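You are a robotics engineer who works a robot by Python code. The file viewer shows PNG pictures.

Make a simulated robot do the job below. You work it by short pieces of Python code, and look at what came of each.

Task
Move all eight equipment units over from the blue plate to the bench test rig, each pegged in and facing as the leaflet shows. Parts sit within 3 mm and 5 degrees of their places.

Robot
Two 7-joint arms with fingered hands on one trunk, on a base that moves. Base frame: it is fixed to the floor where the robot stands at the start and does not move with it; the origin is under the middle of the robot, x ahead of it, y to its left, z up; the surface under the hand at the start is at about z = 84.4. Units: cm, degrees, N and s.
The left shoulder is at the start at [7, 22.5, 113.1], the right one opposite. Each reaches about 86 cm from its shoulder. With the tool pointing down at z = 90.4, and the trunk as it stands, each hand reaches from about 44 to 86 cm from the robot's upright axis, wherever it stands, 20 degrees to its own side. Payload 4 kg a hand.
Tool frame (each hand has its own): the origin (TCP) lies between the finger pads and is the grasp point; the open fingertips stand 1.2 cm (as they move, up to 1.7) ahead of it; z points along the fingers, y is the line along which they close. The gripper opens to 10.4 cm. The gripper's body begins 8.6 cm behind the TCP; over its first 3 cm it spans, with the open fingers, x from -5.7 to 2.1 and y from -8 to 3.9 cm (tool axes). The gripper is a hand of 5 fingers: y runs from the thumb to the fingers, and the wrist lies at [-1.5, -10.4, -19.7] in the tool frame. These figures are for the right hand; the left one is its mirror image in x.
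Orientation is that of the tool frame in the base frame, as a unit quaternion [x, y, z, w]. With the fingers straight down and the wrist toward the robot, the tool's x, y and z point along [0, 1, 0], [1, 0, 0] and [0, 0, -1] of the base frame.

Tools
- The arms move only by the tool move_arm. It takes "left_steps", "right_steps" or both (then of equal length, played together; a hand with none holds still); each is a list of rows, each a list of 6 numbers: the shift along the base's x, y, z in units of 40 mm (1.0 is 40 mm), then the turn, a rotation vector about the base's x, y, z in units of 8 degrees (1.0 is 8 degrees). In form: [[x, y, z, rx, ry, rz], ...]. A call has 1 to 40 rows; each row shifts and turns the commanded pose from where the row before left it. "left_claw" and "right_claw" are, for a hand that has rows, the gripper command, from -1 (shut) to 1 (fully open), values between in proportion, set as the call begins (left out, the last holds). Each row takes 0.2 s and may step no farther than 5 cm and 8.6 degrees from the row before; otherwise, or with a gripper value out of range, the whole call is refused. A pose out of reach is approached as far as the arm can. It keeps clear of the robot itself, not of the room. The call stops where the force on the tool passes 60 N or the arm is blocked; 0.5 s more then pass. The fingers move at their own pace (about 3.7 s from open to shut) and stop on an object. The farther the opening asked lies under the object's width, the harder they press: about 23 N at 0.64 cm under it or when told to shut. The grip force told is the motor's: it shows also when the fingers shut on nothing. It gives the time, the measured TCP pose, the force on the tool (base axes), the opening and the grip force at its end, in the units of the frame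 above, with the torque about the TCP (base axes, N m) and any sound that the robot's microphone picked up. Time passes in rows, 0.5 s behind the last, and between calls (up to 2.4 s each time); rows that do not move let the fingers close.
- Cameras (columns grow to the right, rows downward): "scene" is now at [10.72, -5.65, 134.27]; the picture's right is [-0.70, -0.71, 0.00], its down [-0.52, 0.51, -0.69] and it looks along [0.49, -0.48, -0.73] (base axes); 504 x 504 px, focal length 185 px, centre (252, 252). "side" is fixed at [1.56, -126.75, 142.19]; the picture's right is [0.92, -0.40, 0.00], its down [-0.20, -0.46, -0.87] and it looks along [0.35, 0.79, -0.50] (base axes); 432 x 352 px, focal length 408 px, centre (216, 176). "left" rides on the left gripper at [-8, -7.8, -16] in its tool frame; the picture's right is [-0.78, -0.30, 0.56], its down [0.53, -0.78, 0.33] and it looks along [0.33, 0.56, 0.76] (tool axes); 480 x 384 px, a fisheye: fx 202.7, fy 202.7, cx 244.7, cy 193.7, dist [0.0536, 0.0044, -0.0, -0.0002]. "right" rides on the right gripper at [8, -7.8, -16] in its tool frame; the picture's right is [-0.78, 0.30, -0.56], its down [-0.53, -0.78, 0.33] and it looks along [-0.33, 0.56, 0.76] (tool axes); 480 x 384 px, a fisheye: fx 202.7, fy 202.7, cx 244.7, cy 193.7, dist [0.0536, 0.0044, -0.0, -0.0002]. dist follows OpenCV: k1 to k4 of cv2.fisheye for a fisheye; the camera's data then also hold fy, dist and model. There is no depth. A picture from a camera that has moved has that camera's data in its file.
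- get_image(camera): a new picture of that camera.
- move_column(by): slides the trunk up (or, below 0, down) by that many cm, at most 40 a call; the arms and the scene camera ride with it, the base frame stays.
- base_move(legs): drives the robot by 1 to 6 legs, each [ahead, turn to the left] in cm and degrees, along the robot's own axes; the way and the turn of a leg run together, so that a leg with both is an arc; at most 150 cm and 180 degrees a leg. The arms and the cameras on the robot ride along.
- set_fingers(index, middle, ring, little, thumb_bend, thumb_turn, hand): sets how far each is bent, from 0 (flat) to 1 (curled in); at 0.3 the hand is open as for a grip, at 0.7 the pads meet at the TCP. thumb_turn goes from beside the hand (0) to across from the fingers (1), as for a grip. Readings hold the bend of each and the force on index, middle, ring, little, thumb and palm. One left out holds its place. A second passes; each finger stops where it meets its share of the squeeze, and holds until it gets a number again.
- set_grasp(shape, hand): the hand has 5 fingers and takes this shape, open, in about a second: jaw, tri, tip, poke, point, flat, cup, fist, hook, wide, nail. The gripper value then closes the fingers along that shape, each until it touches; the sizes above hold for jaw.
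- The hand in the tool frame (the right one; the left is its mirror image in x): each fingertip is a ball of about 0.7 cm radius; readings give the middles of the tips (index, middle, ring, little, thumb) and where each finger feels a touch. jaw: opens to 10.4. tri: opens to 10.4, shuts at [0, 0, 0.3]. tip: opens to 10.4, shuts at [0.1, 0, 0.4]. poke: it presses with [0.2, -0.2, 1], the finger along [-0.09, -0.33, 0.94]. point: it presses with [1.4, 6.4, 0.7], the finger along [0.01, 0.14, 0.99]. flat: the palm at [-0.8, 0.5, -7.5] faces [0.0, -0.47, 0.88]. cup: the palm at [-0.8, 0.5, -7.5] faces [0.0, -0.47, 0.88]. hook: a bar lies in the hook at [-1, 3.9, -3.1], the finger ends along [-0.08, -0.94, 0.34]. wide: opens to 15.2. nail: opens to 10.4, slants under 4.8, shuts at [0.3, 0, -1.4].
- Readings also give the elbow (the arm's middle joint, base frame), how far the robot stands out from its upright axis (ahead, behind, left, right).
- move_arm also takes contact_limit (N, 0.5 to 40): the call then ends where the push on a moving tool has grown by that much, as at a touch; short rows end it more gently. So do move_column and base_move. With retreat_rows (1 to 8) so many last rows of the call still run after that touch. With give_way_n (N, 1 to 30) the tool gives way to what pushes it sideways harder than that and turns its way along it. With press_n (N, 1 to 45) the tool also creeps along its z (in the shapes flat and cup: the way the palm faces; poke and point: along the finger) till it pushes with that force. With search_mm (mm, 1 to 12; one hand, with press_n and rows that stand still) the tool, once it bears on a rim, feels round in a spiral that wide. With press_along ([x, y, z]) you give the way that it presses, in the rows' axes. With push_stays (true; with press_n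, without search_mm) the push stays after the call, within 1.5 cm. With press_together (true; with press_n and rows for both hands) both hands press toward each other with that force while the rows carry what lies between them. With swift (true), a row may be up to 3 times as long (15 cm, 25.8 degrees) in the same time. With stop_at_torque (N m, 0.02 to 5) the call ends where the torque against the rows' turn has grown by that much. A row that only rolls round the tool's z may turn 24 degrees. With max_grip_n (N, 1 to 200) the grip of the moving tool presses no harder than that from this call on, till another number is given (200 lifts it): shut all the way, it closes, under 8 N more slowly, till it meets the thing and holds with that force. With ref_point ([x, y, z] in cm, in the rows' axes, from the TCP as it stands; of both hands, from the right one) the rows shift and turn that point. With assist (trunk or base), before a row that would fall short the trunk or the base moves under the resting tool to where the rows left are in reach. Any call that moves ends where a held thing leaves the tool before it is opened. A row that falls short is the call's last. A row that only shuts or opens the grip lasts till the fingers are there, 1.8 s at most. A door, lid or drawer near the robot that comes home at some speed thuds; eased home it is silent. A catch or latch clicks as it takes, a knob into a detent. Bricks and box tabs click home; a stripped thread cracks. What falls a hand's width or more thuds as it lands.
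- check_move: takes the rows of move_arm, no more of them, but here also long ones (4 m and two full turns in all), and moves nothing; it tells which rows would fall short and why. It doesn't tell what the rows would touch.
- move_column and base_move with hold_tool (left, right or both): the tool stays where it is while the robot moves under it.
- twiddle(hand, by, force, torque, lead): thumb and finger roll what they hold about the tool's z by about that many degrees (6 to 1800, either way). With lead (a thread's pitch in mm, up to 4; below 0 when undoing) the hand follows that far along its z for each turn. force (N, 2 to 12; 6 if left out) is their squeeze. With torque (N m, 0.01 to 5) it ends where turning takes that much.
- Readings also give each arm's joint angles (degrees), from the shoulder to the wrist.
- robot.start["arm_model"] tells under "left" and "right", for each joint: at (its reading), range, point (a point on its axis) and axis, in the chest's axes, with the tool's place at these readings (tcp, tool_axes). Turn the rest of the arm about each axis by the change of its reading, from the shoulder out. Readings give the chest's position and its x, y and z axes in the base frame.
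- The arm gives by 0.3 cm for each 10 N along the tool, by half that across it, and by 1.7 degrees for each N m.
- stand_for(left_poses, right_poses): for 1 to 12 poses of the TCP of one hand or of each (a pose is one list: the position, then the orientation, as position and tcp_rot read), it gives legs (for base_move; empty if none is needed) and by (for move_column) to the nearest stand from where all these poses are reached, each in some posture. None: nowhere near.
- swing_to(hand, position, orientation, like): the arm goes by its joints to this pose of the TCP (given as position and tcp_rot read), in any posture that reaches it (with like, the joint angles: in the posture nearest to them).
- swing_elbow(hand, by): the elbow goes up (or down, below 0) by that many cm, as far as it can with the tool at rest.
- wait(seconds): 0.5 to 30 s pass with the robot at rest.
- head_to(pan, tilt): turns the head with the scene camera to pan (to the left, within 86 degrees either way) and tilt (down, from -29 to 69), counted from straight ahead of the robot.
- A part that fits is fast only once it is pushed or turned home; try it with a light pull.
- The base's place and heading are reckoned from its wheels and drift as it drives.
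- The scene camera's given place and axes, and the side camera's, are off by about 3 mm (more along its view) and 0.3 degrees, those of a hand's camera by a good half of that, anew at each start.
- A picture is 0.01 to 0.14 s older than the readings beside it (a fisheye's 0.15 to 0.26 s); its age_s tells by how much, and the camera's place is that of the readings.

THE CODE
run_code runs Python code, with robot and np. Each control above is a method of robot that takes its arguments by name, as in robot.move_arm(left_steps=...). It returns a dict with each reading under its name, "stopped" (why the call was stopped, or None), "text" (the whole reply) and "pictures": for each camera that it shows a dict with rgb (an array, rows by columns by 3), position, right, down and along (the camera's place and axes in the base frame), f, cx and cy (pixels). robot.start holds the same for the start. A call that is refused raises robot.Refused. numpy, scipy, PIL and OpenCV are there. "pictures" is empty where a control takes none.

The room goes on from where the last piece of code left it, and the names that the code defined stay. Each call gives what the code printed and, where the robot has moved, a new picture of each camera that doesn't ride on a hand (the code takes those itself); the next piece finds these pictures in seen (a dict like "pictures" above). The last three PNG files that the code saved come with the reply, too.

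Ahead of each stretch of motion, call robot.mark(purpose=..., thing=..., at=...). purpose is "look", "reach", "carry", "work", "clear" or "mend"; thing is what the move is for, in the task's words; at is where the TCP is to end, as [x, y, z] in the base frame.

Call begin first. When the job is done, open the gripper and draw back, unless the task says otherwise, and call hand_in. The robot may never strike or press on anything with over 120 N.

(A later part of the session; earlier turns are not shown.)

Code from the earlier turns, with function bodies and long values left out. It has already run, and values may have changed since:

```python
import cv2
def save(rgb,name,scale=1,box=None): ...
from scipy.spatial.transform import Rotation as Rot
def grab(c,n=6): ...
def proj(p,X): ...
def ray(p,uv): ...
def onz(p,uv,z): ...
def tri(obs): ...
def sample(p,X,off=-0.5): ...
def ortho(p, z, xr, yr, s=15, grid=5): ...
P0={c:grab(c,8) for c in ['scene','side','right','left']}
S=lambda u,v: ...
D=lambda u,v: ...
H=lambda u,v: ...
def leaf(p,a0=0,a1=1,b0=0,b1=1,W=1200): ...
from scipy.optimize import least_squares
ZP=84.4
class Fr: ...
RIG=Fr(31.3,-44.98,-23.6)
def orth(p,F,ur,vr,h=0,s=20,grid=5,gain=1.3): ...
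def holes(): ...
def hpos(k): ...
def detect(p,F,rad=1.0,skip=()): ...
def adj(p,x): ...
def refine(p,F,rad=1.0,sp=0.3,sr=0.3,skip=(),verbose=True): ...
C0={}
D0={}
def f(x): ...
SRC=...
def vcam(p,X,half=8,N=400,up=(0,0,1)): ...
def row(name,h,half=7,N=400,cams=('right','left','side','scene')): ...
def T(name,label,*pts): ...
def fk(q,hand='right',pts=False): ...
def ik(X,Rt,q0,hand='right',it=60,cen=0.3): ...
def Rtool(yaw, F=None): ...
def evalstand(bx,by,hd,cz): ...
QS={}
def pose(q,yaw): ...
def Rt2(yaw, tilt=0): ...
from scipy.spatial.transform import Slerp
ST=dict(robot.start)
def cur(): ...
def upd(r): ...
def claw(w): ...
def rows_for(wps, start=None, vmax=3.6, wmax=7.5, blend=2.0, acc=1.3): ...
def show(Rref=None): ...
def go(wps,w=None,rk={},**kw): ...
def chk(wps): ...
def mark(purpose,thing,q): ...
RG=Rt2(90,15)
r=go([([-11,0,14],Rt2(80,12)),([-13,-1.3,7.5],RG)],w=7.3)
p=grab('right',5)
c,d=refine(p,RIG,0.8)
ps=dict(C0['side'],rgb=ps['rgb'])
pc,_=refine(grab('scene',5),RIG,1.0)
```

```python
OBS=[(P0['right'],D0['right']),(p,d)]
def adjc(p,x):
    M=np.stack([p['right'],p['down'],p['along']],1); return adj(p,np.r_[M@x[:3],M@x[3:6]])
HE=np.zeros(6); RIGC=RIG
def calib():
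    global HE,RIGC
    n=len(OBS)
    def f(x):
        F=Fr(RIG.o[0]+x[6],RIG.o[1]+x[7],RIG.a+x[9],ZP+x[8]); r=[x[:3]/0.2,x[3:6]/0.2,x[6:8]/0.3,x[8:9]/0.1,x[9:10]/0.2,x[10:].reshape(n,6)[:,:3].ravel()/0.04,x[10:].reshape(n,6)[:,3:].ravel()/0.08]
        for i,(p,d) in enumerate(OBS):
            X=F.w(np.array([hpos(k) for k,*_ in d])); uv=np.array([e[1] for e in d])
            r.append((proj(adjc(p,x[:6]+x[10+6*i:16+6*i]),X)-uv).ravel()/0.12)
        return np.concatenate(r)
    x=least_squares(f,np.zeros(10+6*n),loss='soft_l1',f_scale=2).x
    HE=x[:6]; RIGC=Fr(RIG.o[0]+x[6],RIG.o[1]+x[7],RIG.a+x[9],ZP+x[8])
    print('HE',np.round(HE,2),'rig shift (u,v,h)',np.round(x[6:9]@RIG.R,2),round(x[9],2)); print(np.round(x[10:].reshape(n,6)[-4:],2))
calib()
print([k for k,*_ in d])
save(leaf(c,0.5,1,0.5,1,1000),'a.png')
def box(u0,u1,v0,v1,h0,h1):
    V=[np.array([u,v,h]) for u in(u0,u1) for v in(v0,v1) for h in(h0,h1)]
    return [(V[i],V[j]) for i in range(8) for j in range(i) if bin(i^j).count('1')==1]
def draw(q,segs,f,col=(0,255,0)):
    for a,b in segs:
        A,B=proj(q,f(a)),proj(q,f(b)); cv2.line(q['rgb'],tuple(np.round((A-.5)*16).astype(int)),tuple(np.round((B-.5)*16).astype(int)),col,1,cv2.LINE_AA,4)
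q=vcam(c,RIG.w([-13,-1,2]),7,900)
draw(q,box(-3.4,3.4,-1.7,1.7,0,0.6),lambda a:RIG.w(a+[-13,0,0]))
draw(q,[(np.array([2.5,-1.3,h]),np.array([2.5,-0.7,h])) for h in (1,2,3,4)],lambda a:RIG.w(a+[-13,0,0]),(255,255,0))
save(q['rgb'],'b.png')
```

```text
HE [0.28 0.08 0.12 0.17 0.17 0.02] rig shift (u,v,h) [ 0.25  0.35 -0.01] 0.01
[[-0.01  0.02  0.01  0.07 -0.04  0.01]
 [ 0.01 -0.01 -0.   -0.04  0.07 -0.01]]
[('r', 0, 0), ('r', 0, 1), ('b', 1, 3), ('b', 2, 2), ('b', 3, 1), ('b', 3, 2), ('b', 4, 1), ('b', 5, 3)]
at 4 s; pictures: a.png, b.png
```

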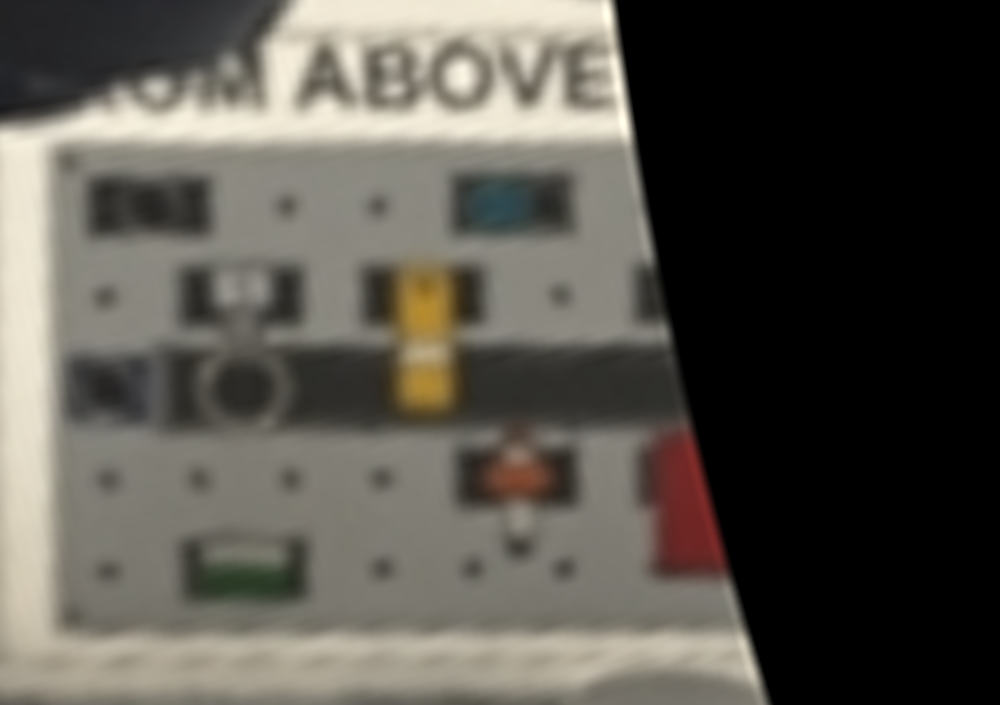

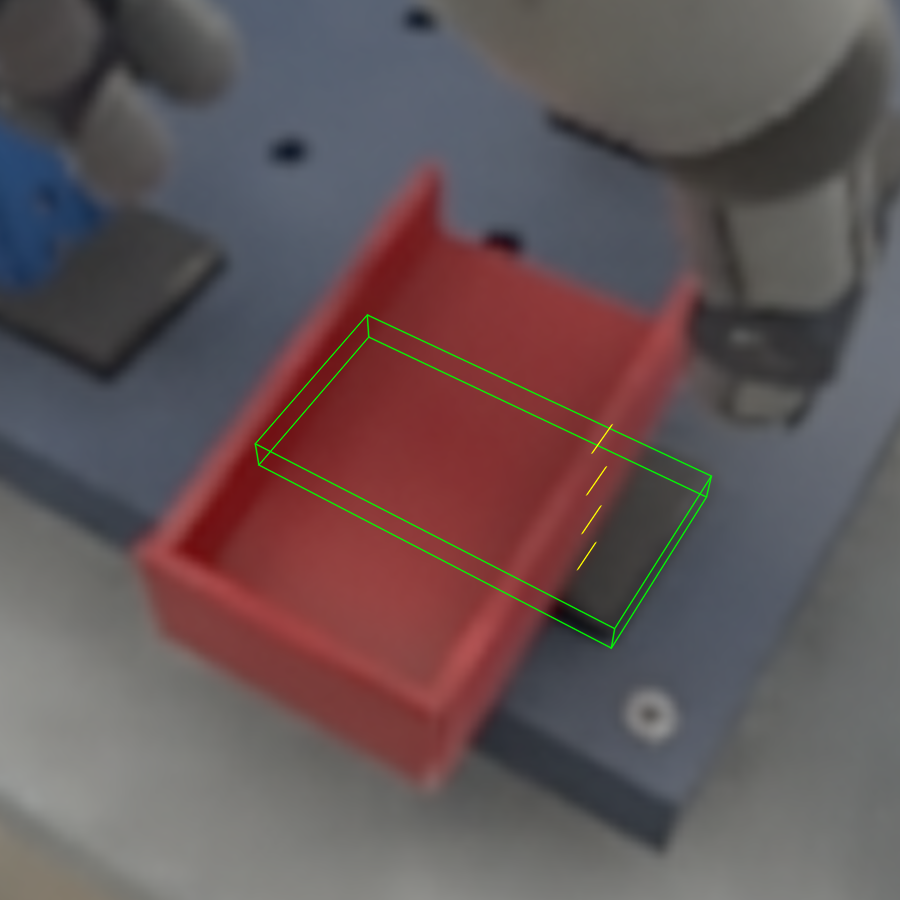

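```python
RIG0=RIG
def setrig():
    global RIG
    RIG=RIGC
    for cc in P0: C0[cc],_=refine(P0[cc],RIG,1.2,verbose=False)
def calib():
    global HE,RIGC
    n=len(OBS); B=RIG0
    def f(x):
        F=Fr(B.o[0]+x[6],B.o[1]+x[7],B.a+x[9],ZP+x[8]); r=[x[:3]/0.2,x[3:6]/0.2,x[6:8]/0.3,x[8:9]/0.1,x[9:10]/0.2,x[10:].reshape(n,6)[:,:3].ravel()/0.04,x[10:].reshape(n,6)[:,3:].ravel()/0.08]
        for i,(p,d) in enumerate(OBS):
            X=F.w(np.array([hpos(k) for k,*_ in d])); uv=np.array([e[1] for e in d])
            r.append((proj(adjc(p,x[:6]+x[10+6*i:16+6*i]),X)-uv).ravel()/0.12)
        return np.concatenate(r)
    x=least_squares(f,np.zeros(10+6*n),loss='soft_l1',f_scale=2).x
    HE=x[:6]; RIGC=Fr(B.o[0]+x[6],B.o[1]+x[7],B.a+x[9],ZP+x[8])
    print('HE',np.round(HE,2),'rig shift vs current (u,v,h)',np.round(RIG.l(RIGC.o),2),round(RIGC.a-RIG.a,2)); print(np.round(x[10:].reshape(n,6)[-3:],2))
setrig()
def look(n=5,add=True,rad=0.5):
    p=grab('right',n+1); c0=adjc(p,HE)
    try:
        c,d=refine(c0,RIG,rad,sp=0.06,sr=0.12)
        if add and len(d)>=4: OBS.append((p,d))
    except Exception as e:
        print('no holes'); c=c0
    c['tcp']=cur(); c['raw']=c0
    return c
def fixed(n=4):
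    ps=dict(C0['side'],rgb=grab('side',n)['rgb'])
    pc=grab('scene',n)
    try: pc,_=refine(pc,RIG,1.0,verbose=False)
    except Exception: pass
    return ps,pc
def views(c,q,half=7,name='v.png',N=550):
    ps,pc=fixed(); save(np.hstack([vcam(k,RIG.w(q),half,N)['rgb'] for k in (c,ps,pc)]),name)
Z=[0.]*6
RG=Rt2(90,15)
mark('reach','red chute unit',[-13,-0.8,3.15])
r=go([([-13,-0.8,3.15],RG)],w=6.4,rk=dict(vmax=1.5,acc=0.8))
cA=look()
r=upd(robot.move_arm(right_steps=[Z],right_claw=-1,max_grip_n=20)); show(RG); print(r['right_fingertips'])
cB=look()
print([ (k,v) for k,v in r.items() if 'touch' in k])
save(np.hstack([vcam(k,RIG.w([-13,-1,2]),7,700)['rgb'] for k in (cA,cB)]),'a.png')
views(cB,[-13,-1,3])
```

```text
t 5.2 stop None | tcp [-12.89  -0.81   3.15] rot err [0.44 0.26 0.21] F [ 0.7 -0.9  0.1] M [-0.01 -0.    0.02] w 6.51 grip 0.1 ff [0.0, 0.0, 0.0, 0.0, 0.0, 0.0] cz 113.0
5 holes [-0.029 -0.009 -0.015 -0.05   0.032 -0.003] res med/max [0.07 0.11]
t 6.9 stop None | tcp [-12.94  -0.81   3.17] rot err [0.32 0.22 0.34] F [-1.1  0.8  0.3] M [-0.01  0.02  0.02] w 4.29 grip 19.6 ff [10.1, 9.9, 0.1, 0.0, 18.6, 0.0] cz 113.0
[[0.89, 2.99, 0.39], [-0.96, 3.04, 0.34], [-2.47, -0.69, -5.9], [-3.6, -0.8, -6.59], [0.05, -2.87, 0.26]]
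4 holes [ 0.023 -0.035 -0.072 -0.103  0.086 -0.058] res med/max [0.09 0.17]
[('right_touch', [[0.9, 2.64, 0.38], [-0.92, 2.59, 0.4], None, None, [0.02, -2.44, 0.29]])]
at 7 s; pictures: scene, side, a.png, v.png
```

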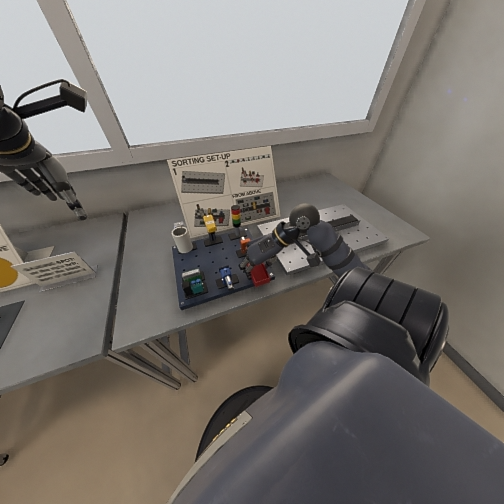

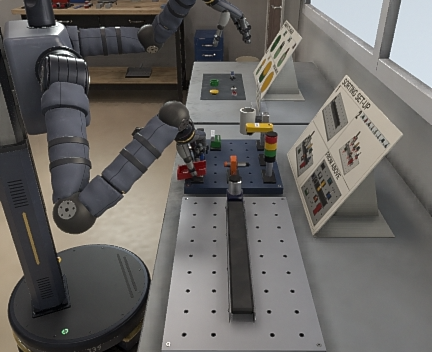

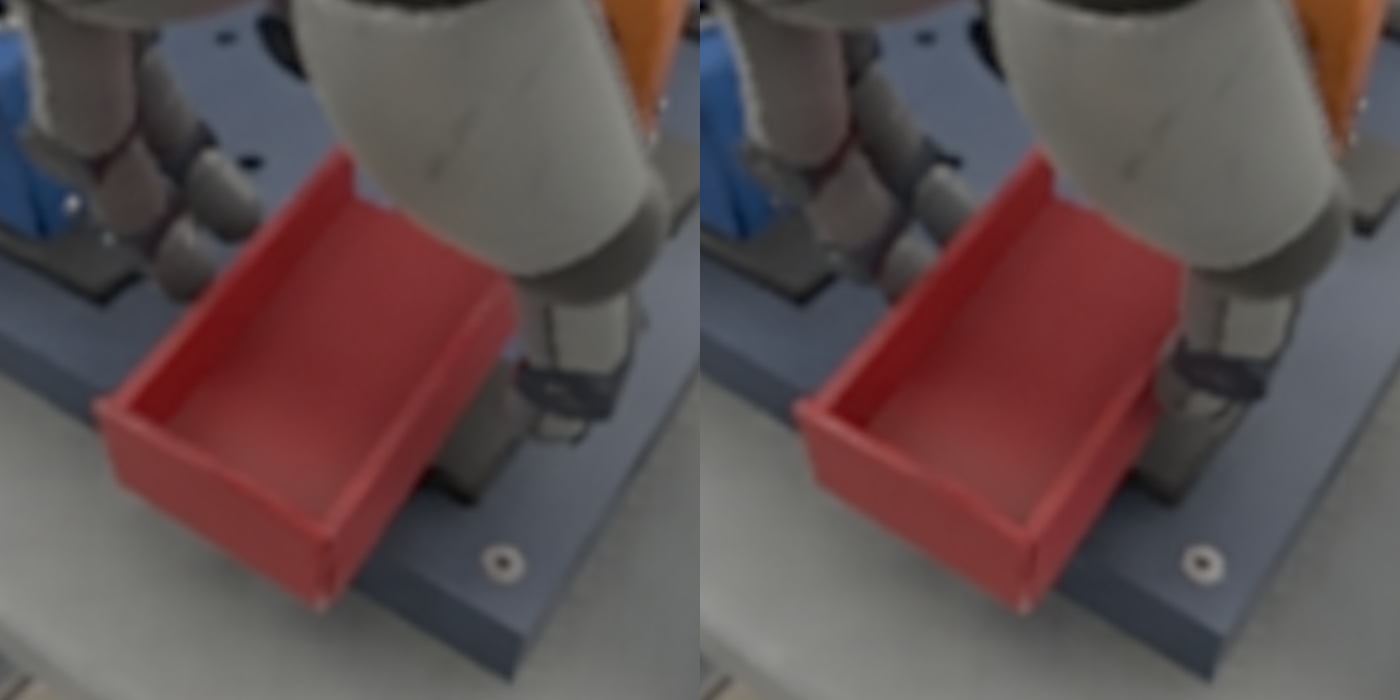

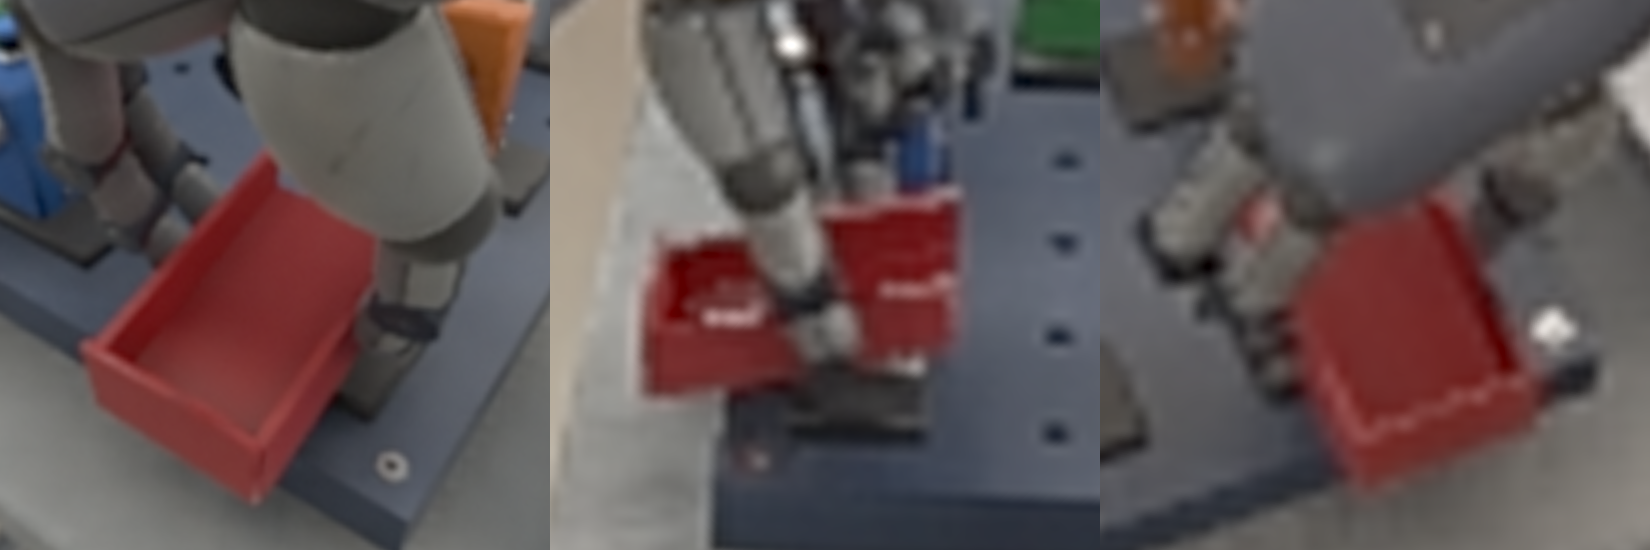

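```python
def rel(ds,**kw):
    rows=[[float(a) for a in np.r_[RIG.R@np.array(d[:3],float)/4,(RIG.R@np.array(d[3:],float)/8 if len(d)>3 else np.zeros(3))]] for d in ds]
    r=upd(robot.move_arm(right_steps=rows,**kw)); show(RG)
    ex=[l for l in r['text'].split('\n') if not l.startswith(('left_','right_','clock','trunk','robot x','stands','chest','head','right joints'))]
    if ex: print(ex)
    return r
G=cur()
mark('carry','red chute unit',[32.5,4.2,3.15])
r=rel([[0,0,0.3],[0,0,0.5],[0,0,0.7],[0,0,1.0],[0,0,1.0]])
print(r['right_fingertips'],r['right_touch'])
cC=look()
def inhand(cref,cnow,q,half=7,N=700):
    a=vcam(cref,RIG.w(q),half,N); b=vcam(dict(cref,rgb=cnow['rgb']),RIG.w(q),half,N)
    ga,gb=a['rgb'].mean(2),b['rgb'].mean(2)
    return np.hstack([b['rgb'],np.clip(128+2.0*(b['rgb'].astype(float)-a['rgb']),0,255)])
save(inhand(cB,cC,[-13,-1,2]),'a.png')
views(cC,[-13,-1,4])
```

```text
t 8.4 stop None | tcp [-12.92  -0.96   6.72] rot err [0.32 0.22 0.34] F [ 0.5 -0.2 -1.1] M [ 0.01 -0.03  0.05] w 4.14 grip 19.8 ff [9.6, 9.8, 0.0, 0.0, 19.4, 0.0] cz 113.1
[[0.85, 2.81, 0.4], [-0.87, 2.87, 0.39], [-2.5, -0.38, -6.62], [-3.64, -0.67, -7.08], [-0.04, -2.95, 0.32]] [[0.92, 2.51, 0.38], [-0.93, 2.5, 0.36], None, None, [0.0, -2.49, 0.31]]
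4 holes [ 0.006  0.002 -0.008 -0.053  0.02   0.014] res med/max [0.08 0.12]
at 8 s; pictures: scene, side, a.png, v.png
```

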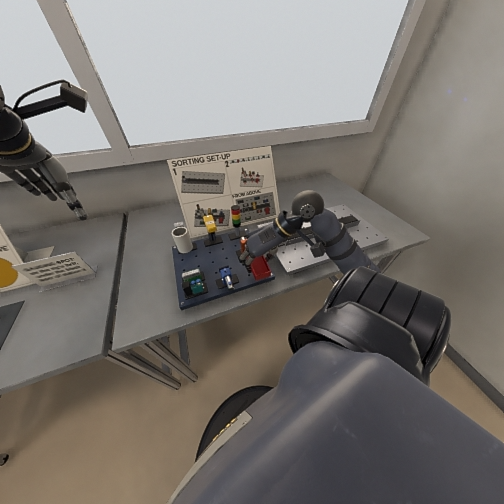

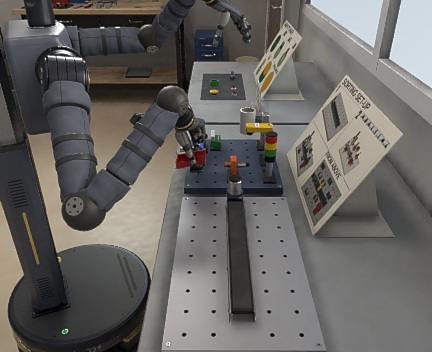

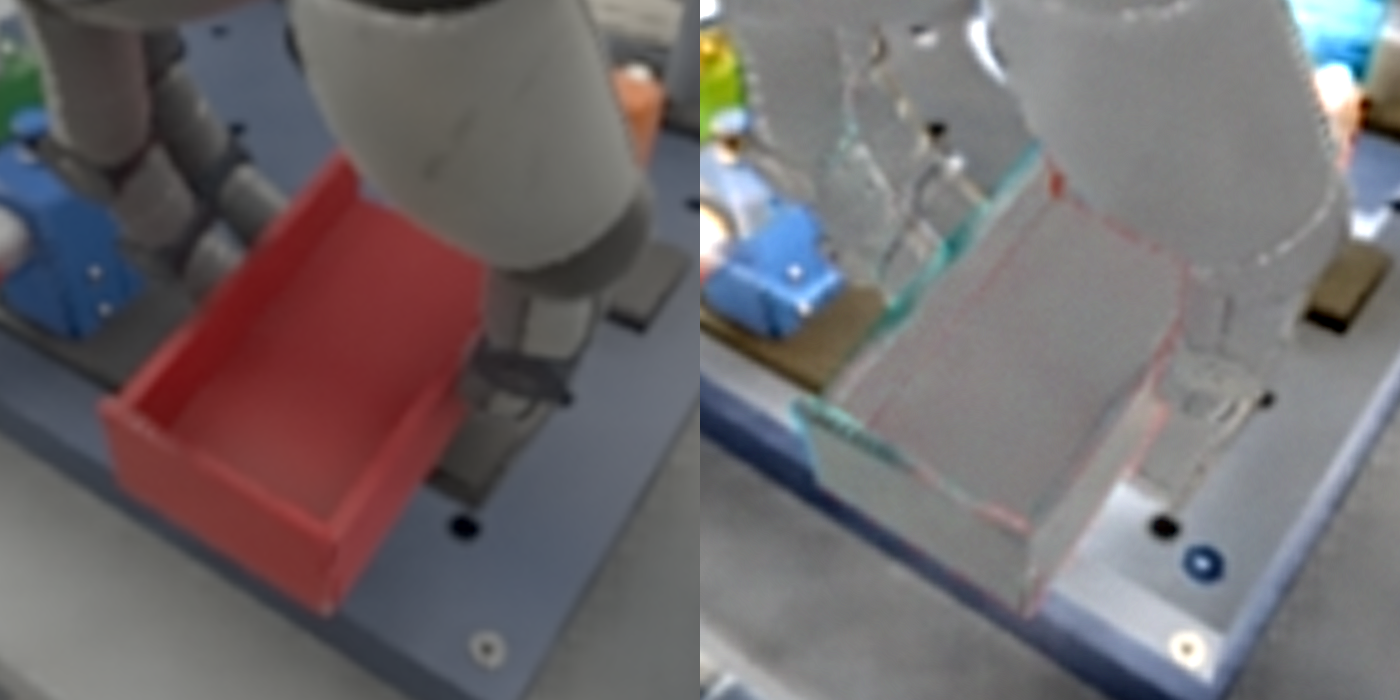

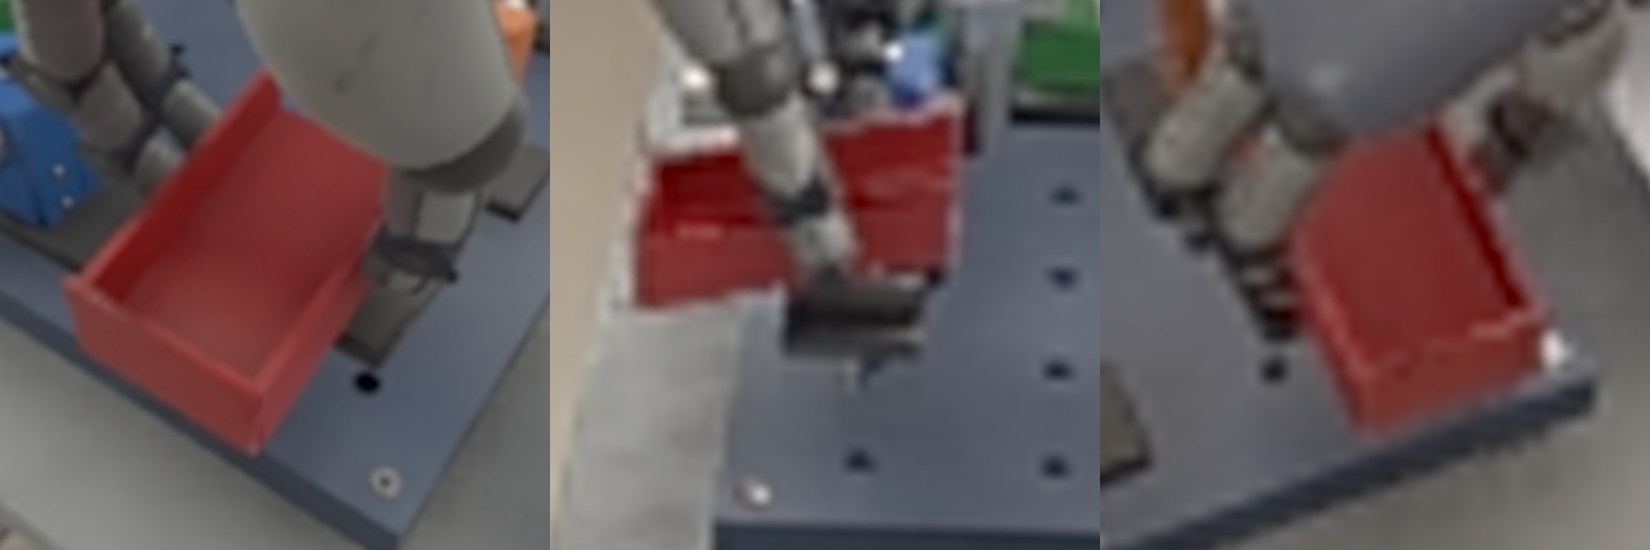

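```python
RGm=G[1]
r=go([([30,3.6,7.2],RGm),([32.5,4.19,6.6],RGm),([32.5,4.19,5.2],RGm)],rk=dict(vmax=3.2,blend=1.2,acc=0.9))
print(r['right_joint angles'],r['right_elbow'],r['right_touch'])
cD=look()
calib()
save(inhand(cC,cD,[-13,-1,5.5]),'a.png')
views(cD,[32.5,4,3])
```

```text
t 12.7 stop None | tcp [32.54  4.25  5.18] rot err [0. 0. 0.] F [-0.4  0.6 -1.5] M [ 0.   -0.03 -0.01] w 4.15 grip 20.4 ff [9.5, 9.8, 0.0, 0.0, 19.2, 0.0] cz 113.1
[-36.8, 79.9, 55.2, 28.4, 107.4, -107.6, -134.7] [5.23, -55.38, 109.18] [[0.97, 2.41, 0.42], [-0.9, 2.51, 0.41], None, None, [-0.02, -2.45, 0.4]]
19 holes [ 0.241 -0.102  0.077 -0.117 -0.073  0.041] res med/max [0.11 0.21]
HE [ 0.29  0.06  0.14 -0.04  0.2   0.16] rig shift vs current (u,v,h) [ 0.   -0.04  0.  ] -0.26
[[-0.03  0.03  0.05 -0.08 -0.08  0.03]
 [-0.   -0.01  0.01  0.01 -0.01 -0.01]
 [ 0.09  0.02 -0.03 -0.02  0.05 -0.09]]
at 13 s; pictures: scene, side, a.png, v.png
```

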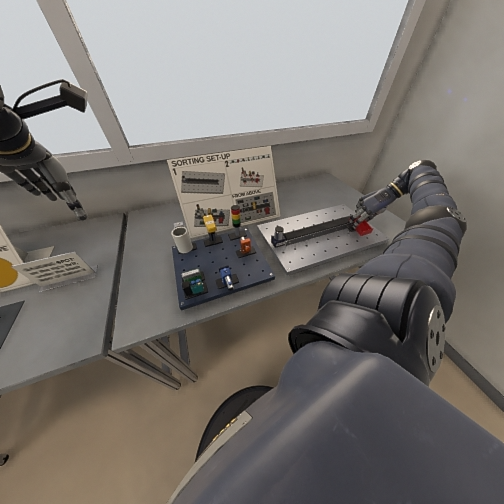

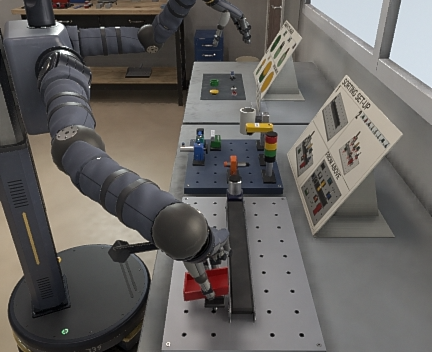

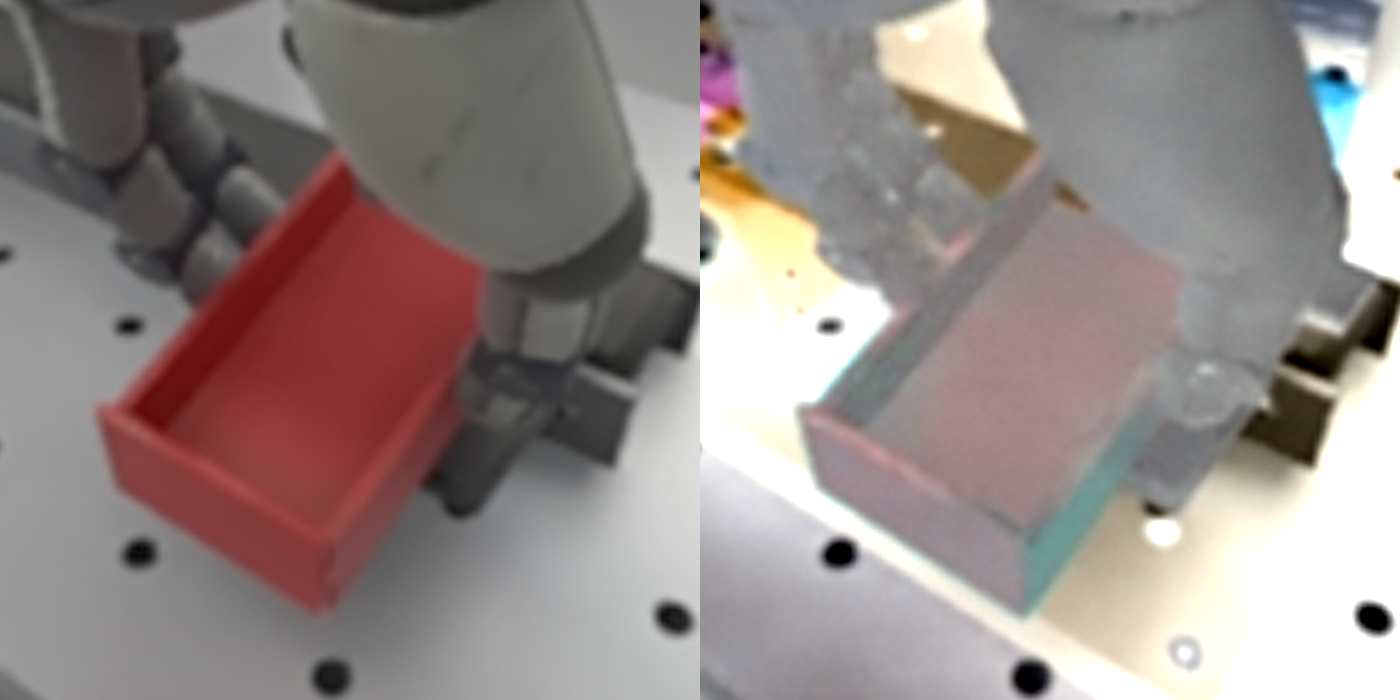

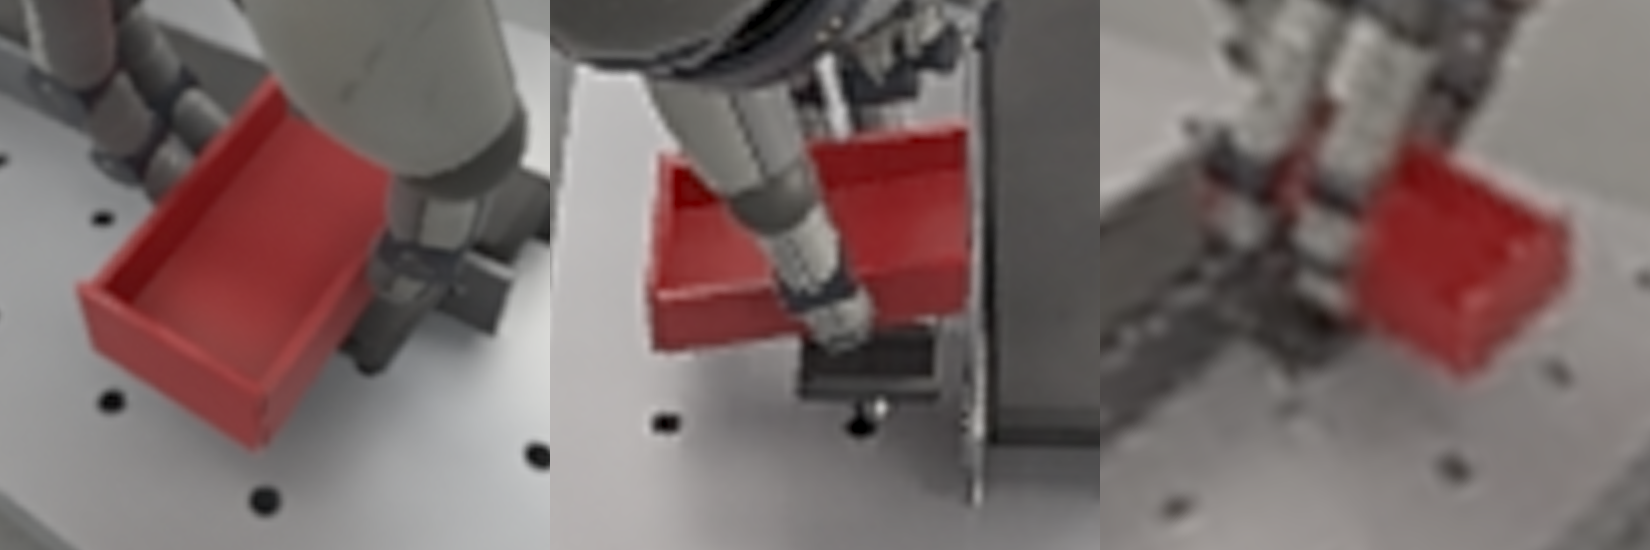

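```python
def Mcam(c): return np.stack([c['right'],c['down'],c['along']],1)
def carried(cref,cnow,src):
    # pose (R,t) in the rig frame of a unit that was seated at src in cref and has not moved in the hand
    dR=Mcam(cnow)@Mcam(cref).T
    t=RIG.l(cnow['position']+dR@(RIG.w([*src,0])-cref['position'])); return RIG.R.T@dR@RIG.R,t
Ru,tu=carried(cB,cD,SRC['chute']); print(np.round(tu,2),np.round(Rot.from_matrix(Ru).as_euler('xyz',degrees=True),2))
ps,pc=fixed(10)
def plane_vh(p,u,vr,hr,s=80,g=0.6):
    V,Hh=np.meshgrid(np.arange(vr[0],vr[1],1/s),np.arange(hr[1],hr[0],-1/s))
    im=(255*(sample(p,RIG.w(np.stack([np.full_like(V,u),V,Hh],-1)))/255)**g).astype(np.uint8).copy()
    for v in range(int(np.ceil(vr[0])),int(vr[1])+1):
        for h in range(int(np.ceil(hr[0])),int(hr[1])+1):
            a,b=int(round((v-vr[0])*s)),int(round((hr[1]-h)*s)); cv2.circle(im,(a,b),1,(0,255,0),-1)
            cv2.putText(im,str(v),(a-4,12),0,0.4,(0,255,255),1); cv2.putText(im,str(h),(0,b+4),0,0.4,(0,255,255),1)
    return im
save(plane_vh(ps,35,(-2,10),(-2,8),90),'a.png')
save(plane_vh(C0['side'],-10.5,(-7,5),(-4,6),90),'b.png')
def red(c,q,half=7,N=700):
    a=vcam(dict(cB,rgb=c['rgb']),RIG.w(q),half,N)['rgb'].astype(float); return np.clip((a[...,0]-a[...,1])*3,0,255)
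save(np.dstack([red(cB,[-13,-1,2]),red(cD,[-13,-1,2]),red(cD,[-13,-1,2])]),'c.png')
```

```text
[32.5   5.17  2.08] [0.05 0.04 0.08]
at 13 s; pictures: a.png, b.png, c.png
```

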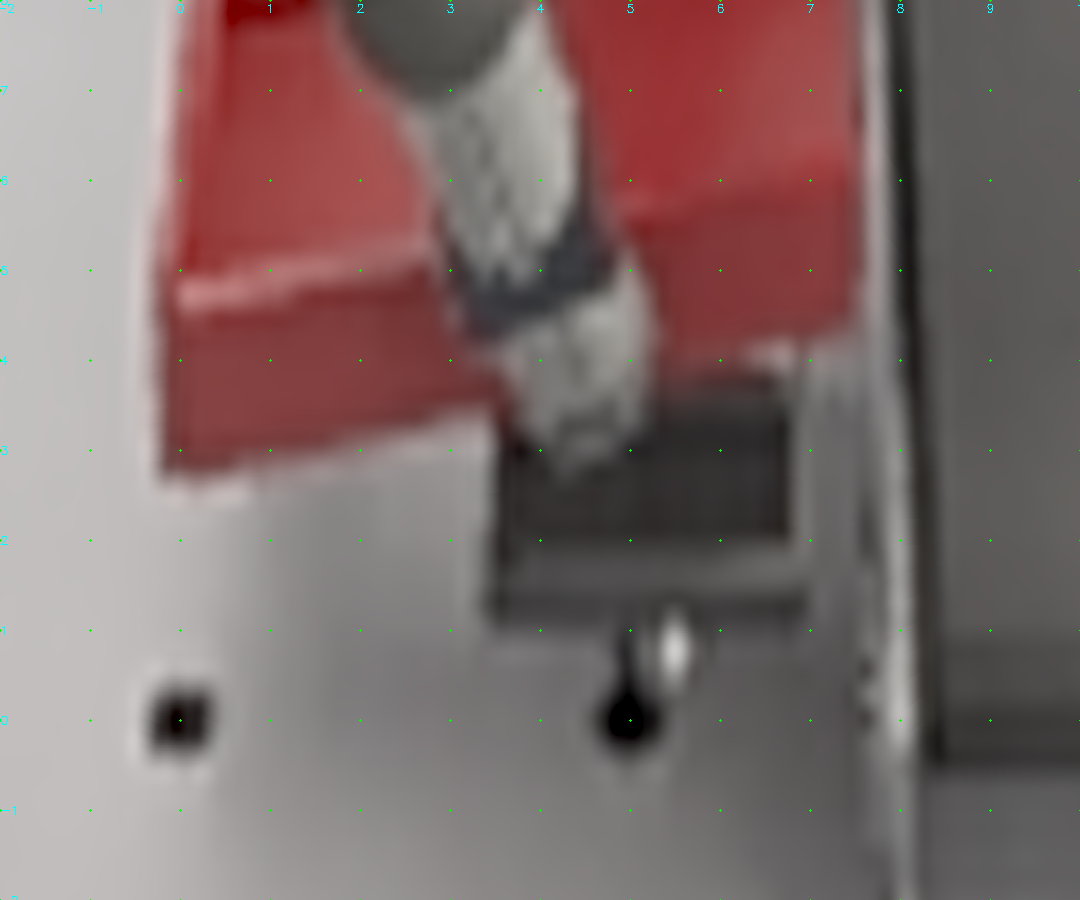

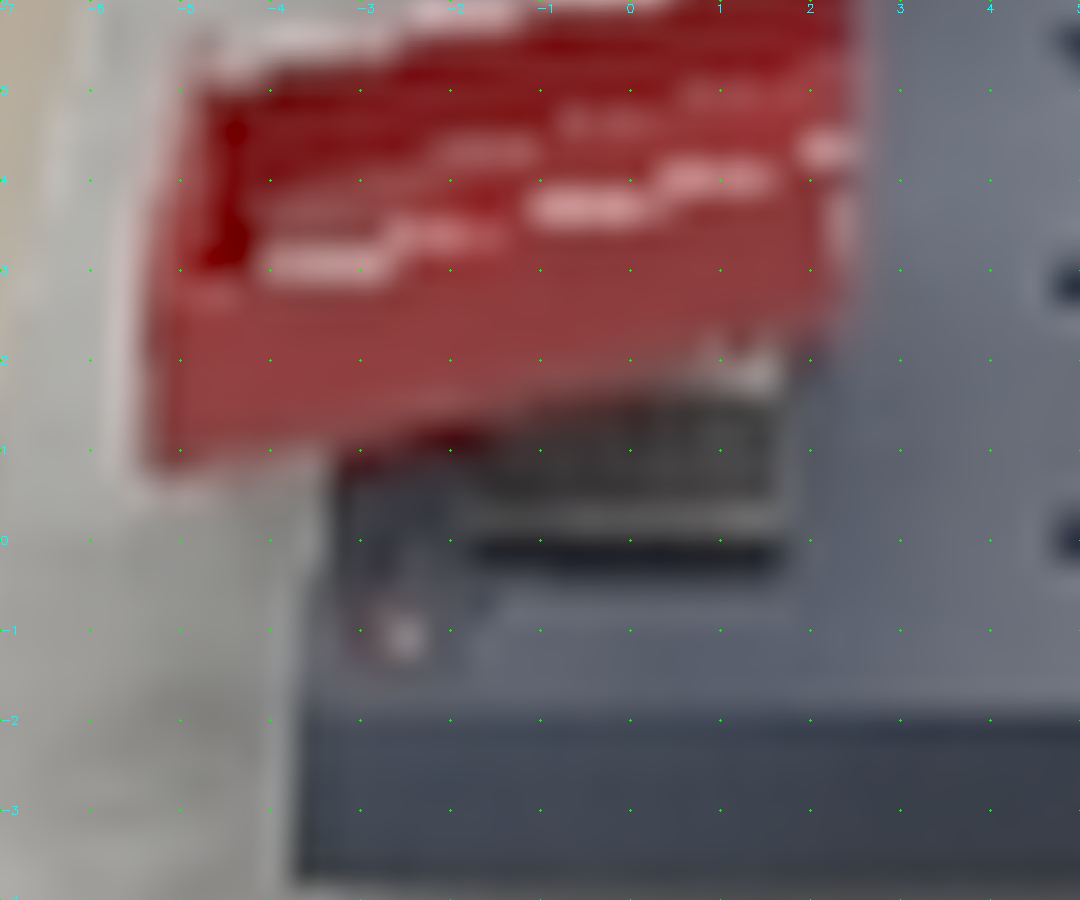

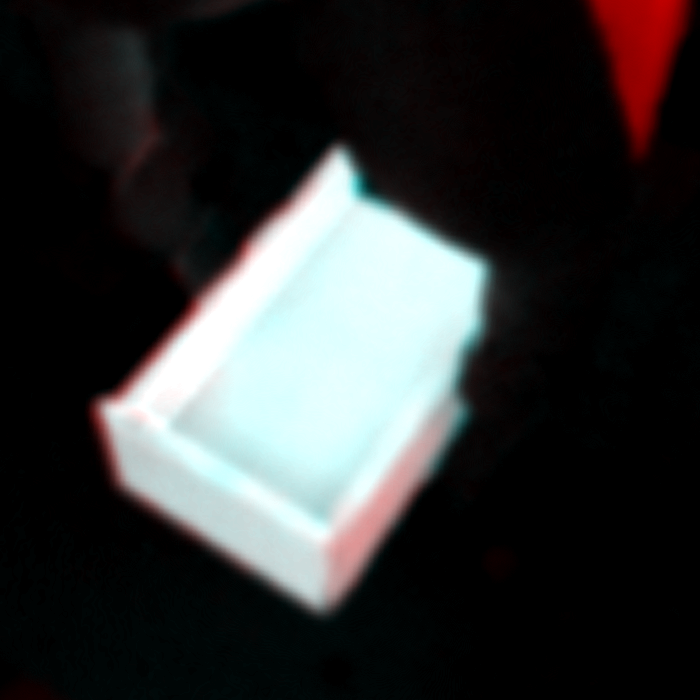

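```python
r=rel([[-0.06,-0.2,-0.15],[0,0,-0.25]]+[[0,0,-0.25]]*7,contact_limit=6)
print(r['right_touch'])
cE=look()
Ru,tu=carried(cB,cE,SRC['chute']); print(np.round(tu,2),np.round(Rot.from_matrix(Ru).as_euler('xyz',degrees=True),2))
ps,pc=fixed(6)
save(plane_vh(ps,35,(-2,10),(-2,6),70),'a.png')
views(cE,[32.5,4,2])
```

```text
t 14.9 stop None | tcp [32.4   3.89  3.17] rot err [0.49 0.03 0.29] F [-0.8 -1.2  3.3] M [ 0.01 -0.03 -0.03] w 4.15 grip 19.6 ff [9.9, 10.2, 0.0, 0.0, 19.3, 0.0] cz 113.1
[[0.75, 2.46, 0.42], [-0.9, 2.46, 0.37], None, None, [0.03, -2.5, 0.31]]
17 holes [ 0.084 -0.032 -0.099 -0.1    0.173  0.271] res med/max [0.09 0.4 ]
[ 3.241e+01  4.970e+00 -2.000e-02] [ 0.08 -0.12  0.01]
at 15 s; pictures: scene, side, a.png, v.png
```

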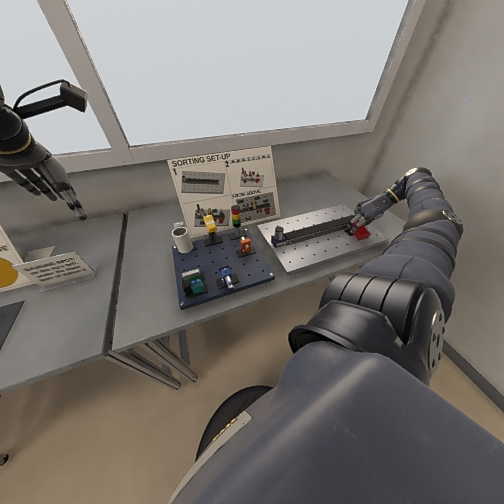

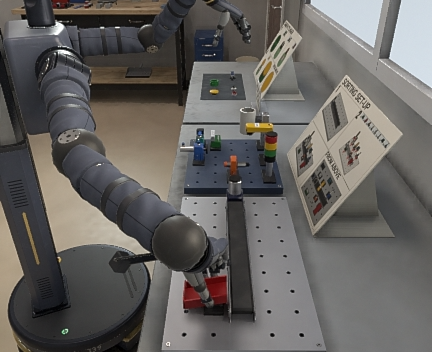

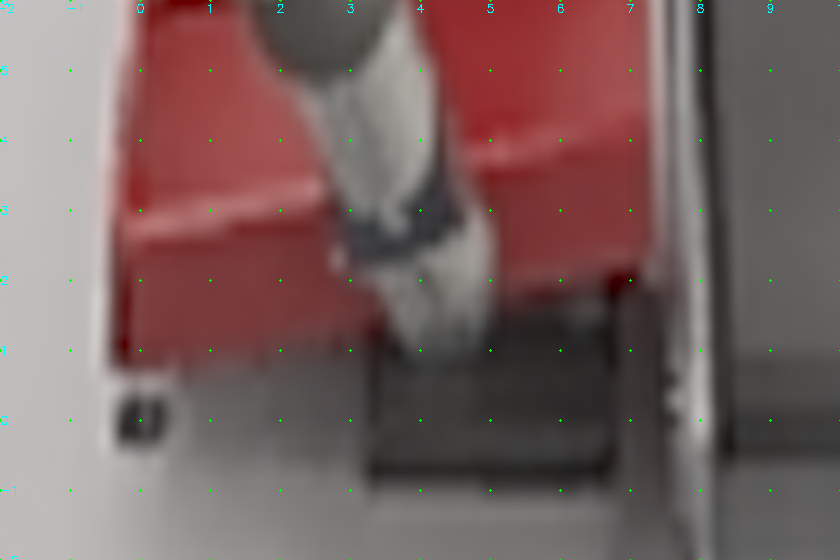

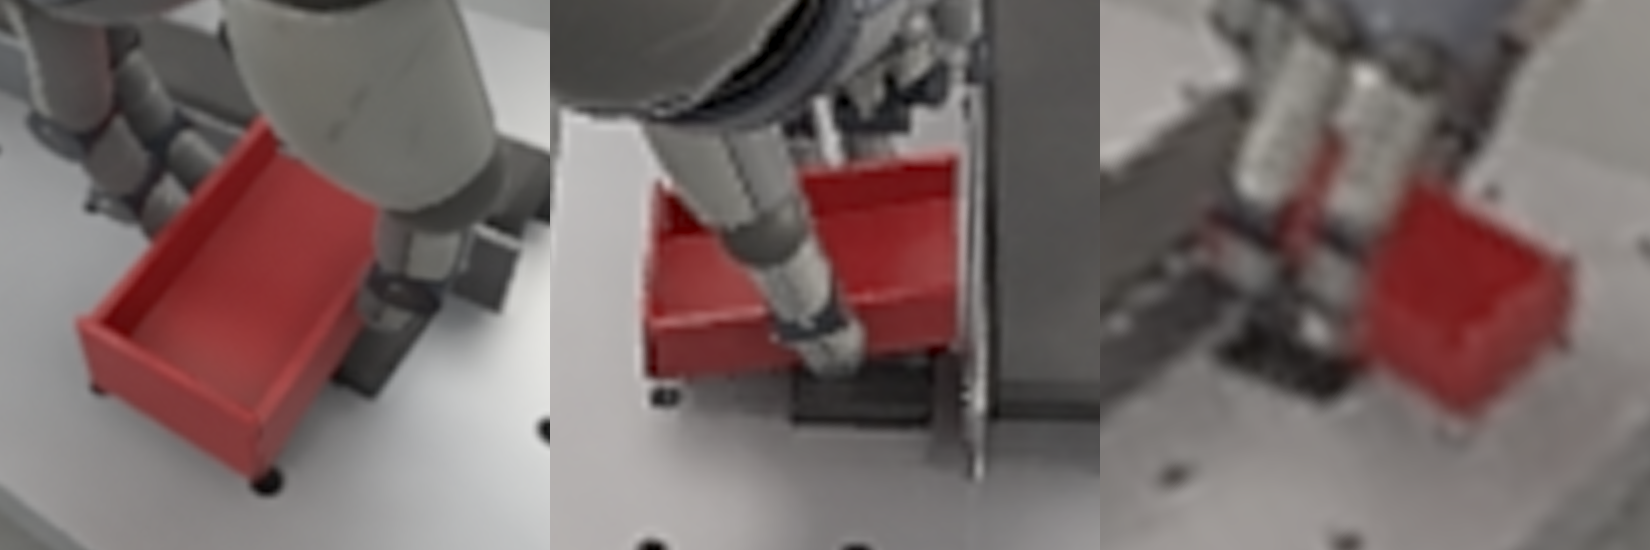

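```python
mark('work','red chute unit',[32.4,3.9,3.1])
r=rel([[0,0,-0.12],[0,0,-0.12],[0,0,0],[0,0,0]],contact_limit=12)
print(r['right_touch'])
cF=look()
Ru,tu=carried(cB,cF,SRC['chute']); print(np.round(tu,2),np.round(Rot.from_matrix(Ru).as_euler('xyz',degrees=True),2))
np.set_printoptions(suppress=True)
ps2,pc=fixed(6)
a=plane_vh(ps,35,(-2,10),(-2,6),60); b=plane_vh(ps2,35,(-2,10),(-2,6),60)
save(np.hstack([b,np.clip(128+2*(b.astype(float)-a),0,255)]),'a.png')
```

```text
t 15.9 stop None | tcp [32.4   3.88  3.13] rot err [0.47 0.15 0.19] F [-1.6 -1.4  5.8] M [ 0.01 -0.02 -0.03] w 4.18 grip 20.1 ff [10.0, 10.5, 0.0, 0.0, 19.1, 0.1] cz 113.1
[[0.89, 2.5, 0.45], [-0.91, 2.38, 0.45], None, None, [0.06, -2.6, 0.25]]
16 holes [ 0.09  -0.039 -0.099 -0.148  0.19   0.29 ] res med/max [0.1  0.53]
[32.42  4.97 -0.06] [ 0.12 -0.13  0.06]
at 16 s; pictures: scene, side, a.png
```

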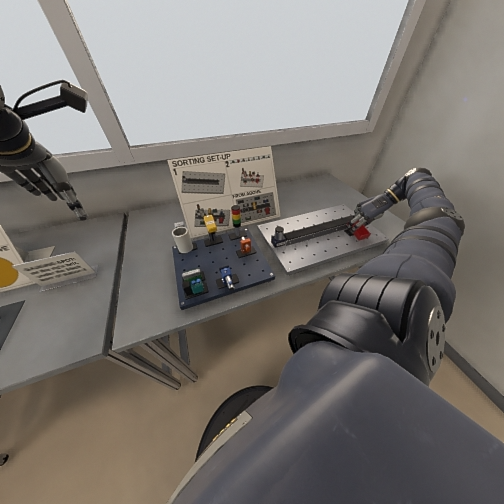

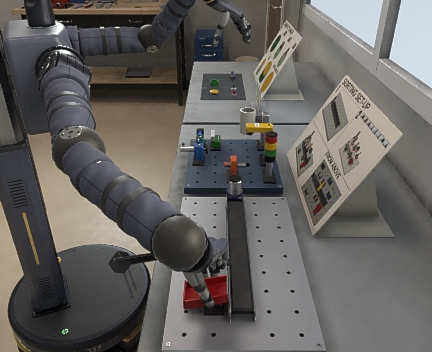

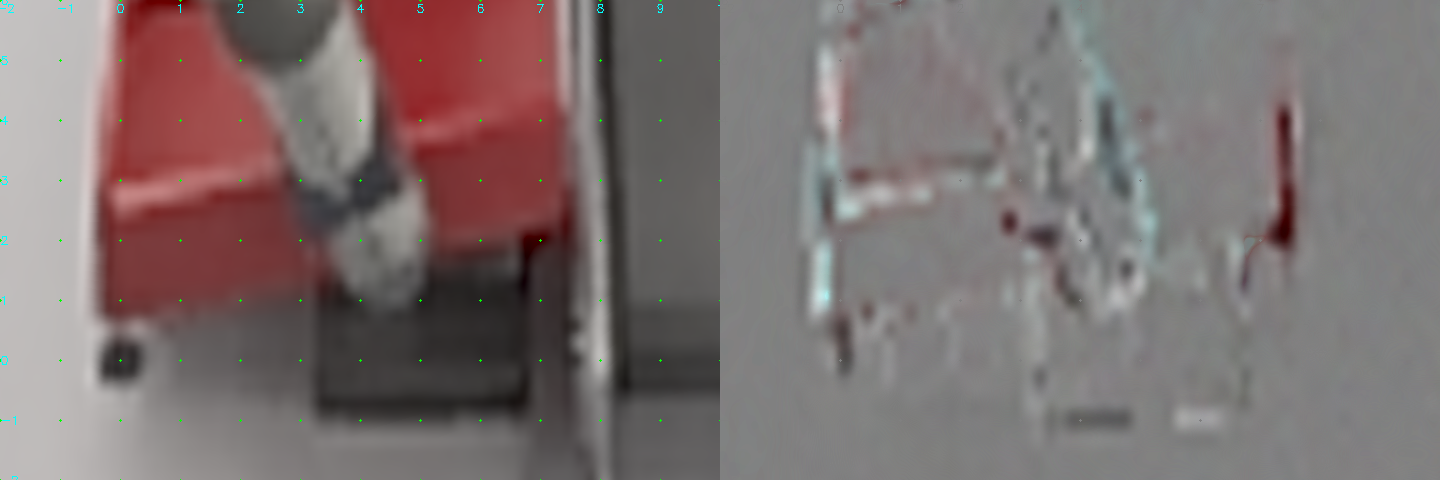

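```python
mark('clear','red chute unit',[32.4,3.9,12.3])
r=rel([[0,0,0.15],[0,0,0],[0,0,0],[0,0,0]],right_claw=claw(6.4))
r=upd(robot.move_column(by=9)); show()
c=look(); calib(); setrig()
views(c,[32.5,4,2])
chk([([10,2,13],Rt2(90,8)),([-23,0,12],Rt2(90)),([-23,0,4.8],Rt2(90)),([-23,0,12],Rt2(90)),([-5,0,14],Rt2(30)),([15,5,14],Rt2(-30)),([32.5,15,12],Rt2(-90)),([32.5,15,4.8],Rt2(-90))])
```

```text
t 17.2 stop None | tcp [32.53  3.96  2.79] rot err [0.33 0.24 0.2 ] F [-0.1  0.6  0.4] M [0.01 0.   0.03] w 6.40 grip 0.1 ff [0.0, 0.0, 0.1, 0.1, 0.0, 0.0] cz 113.1
t 18.8 stop None | tcp [32.58  4.06 11.87] F [-0.4  0.6  0.4] M [ 0.02 -0.01  0.04] w 6.42 grip 0.1 ff [0.0, 0.0, 0.1, 0.0, 0.0, 0.0] cz 122.0
18 holes [ 0.056 -0.005 -0.117 -0.122  0.022  0.241] res med/max [0.09 0.61]
HE [ 0.26  0.04  0.16 -0.    0.12  0.06] rig shift vs current (u,v,h) [-0.01 -0.03  0.01] -0.15
[[-0.04 -0.01  0.03  0.   -0.15  0.01]
 [-0.04 -0.    0.04 -0.01 -0.18 -0.03]
 [-0.05 -0.03  0.04 -0.02 -0.05 -0.01]]
every row is in reach
right fingertips at the last pose, as now bent (base frame): [[31.4, -85.0, 88.9], [29.7, -84.2, 88.9], [30.1, -79.4, 94.9], [29.2, -78.8, 95.5], [33.8, -77.3, 89.0]]
at 19 s; pictures: scene, side, v.png
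```

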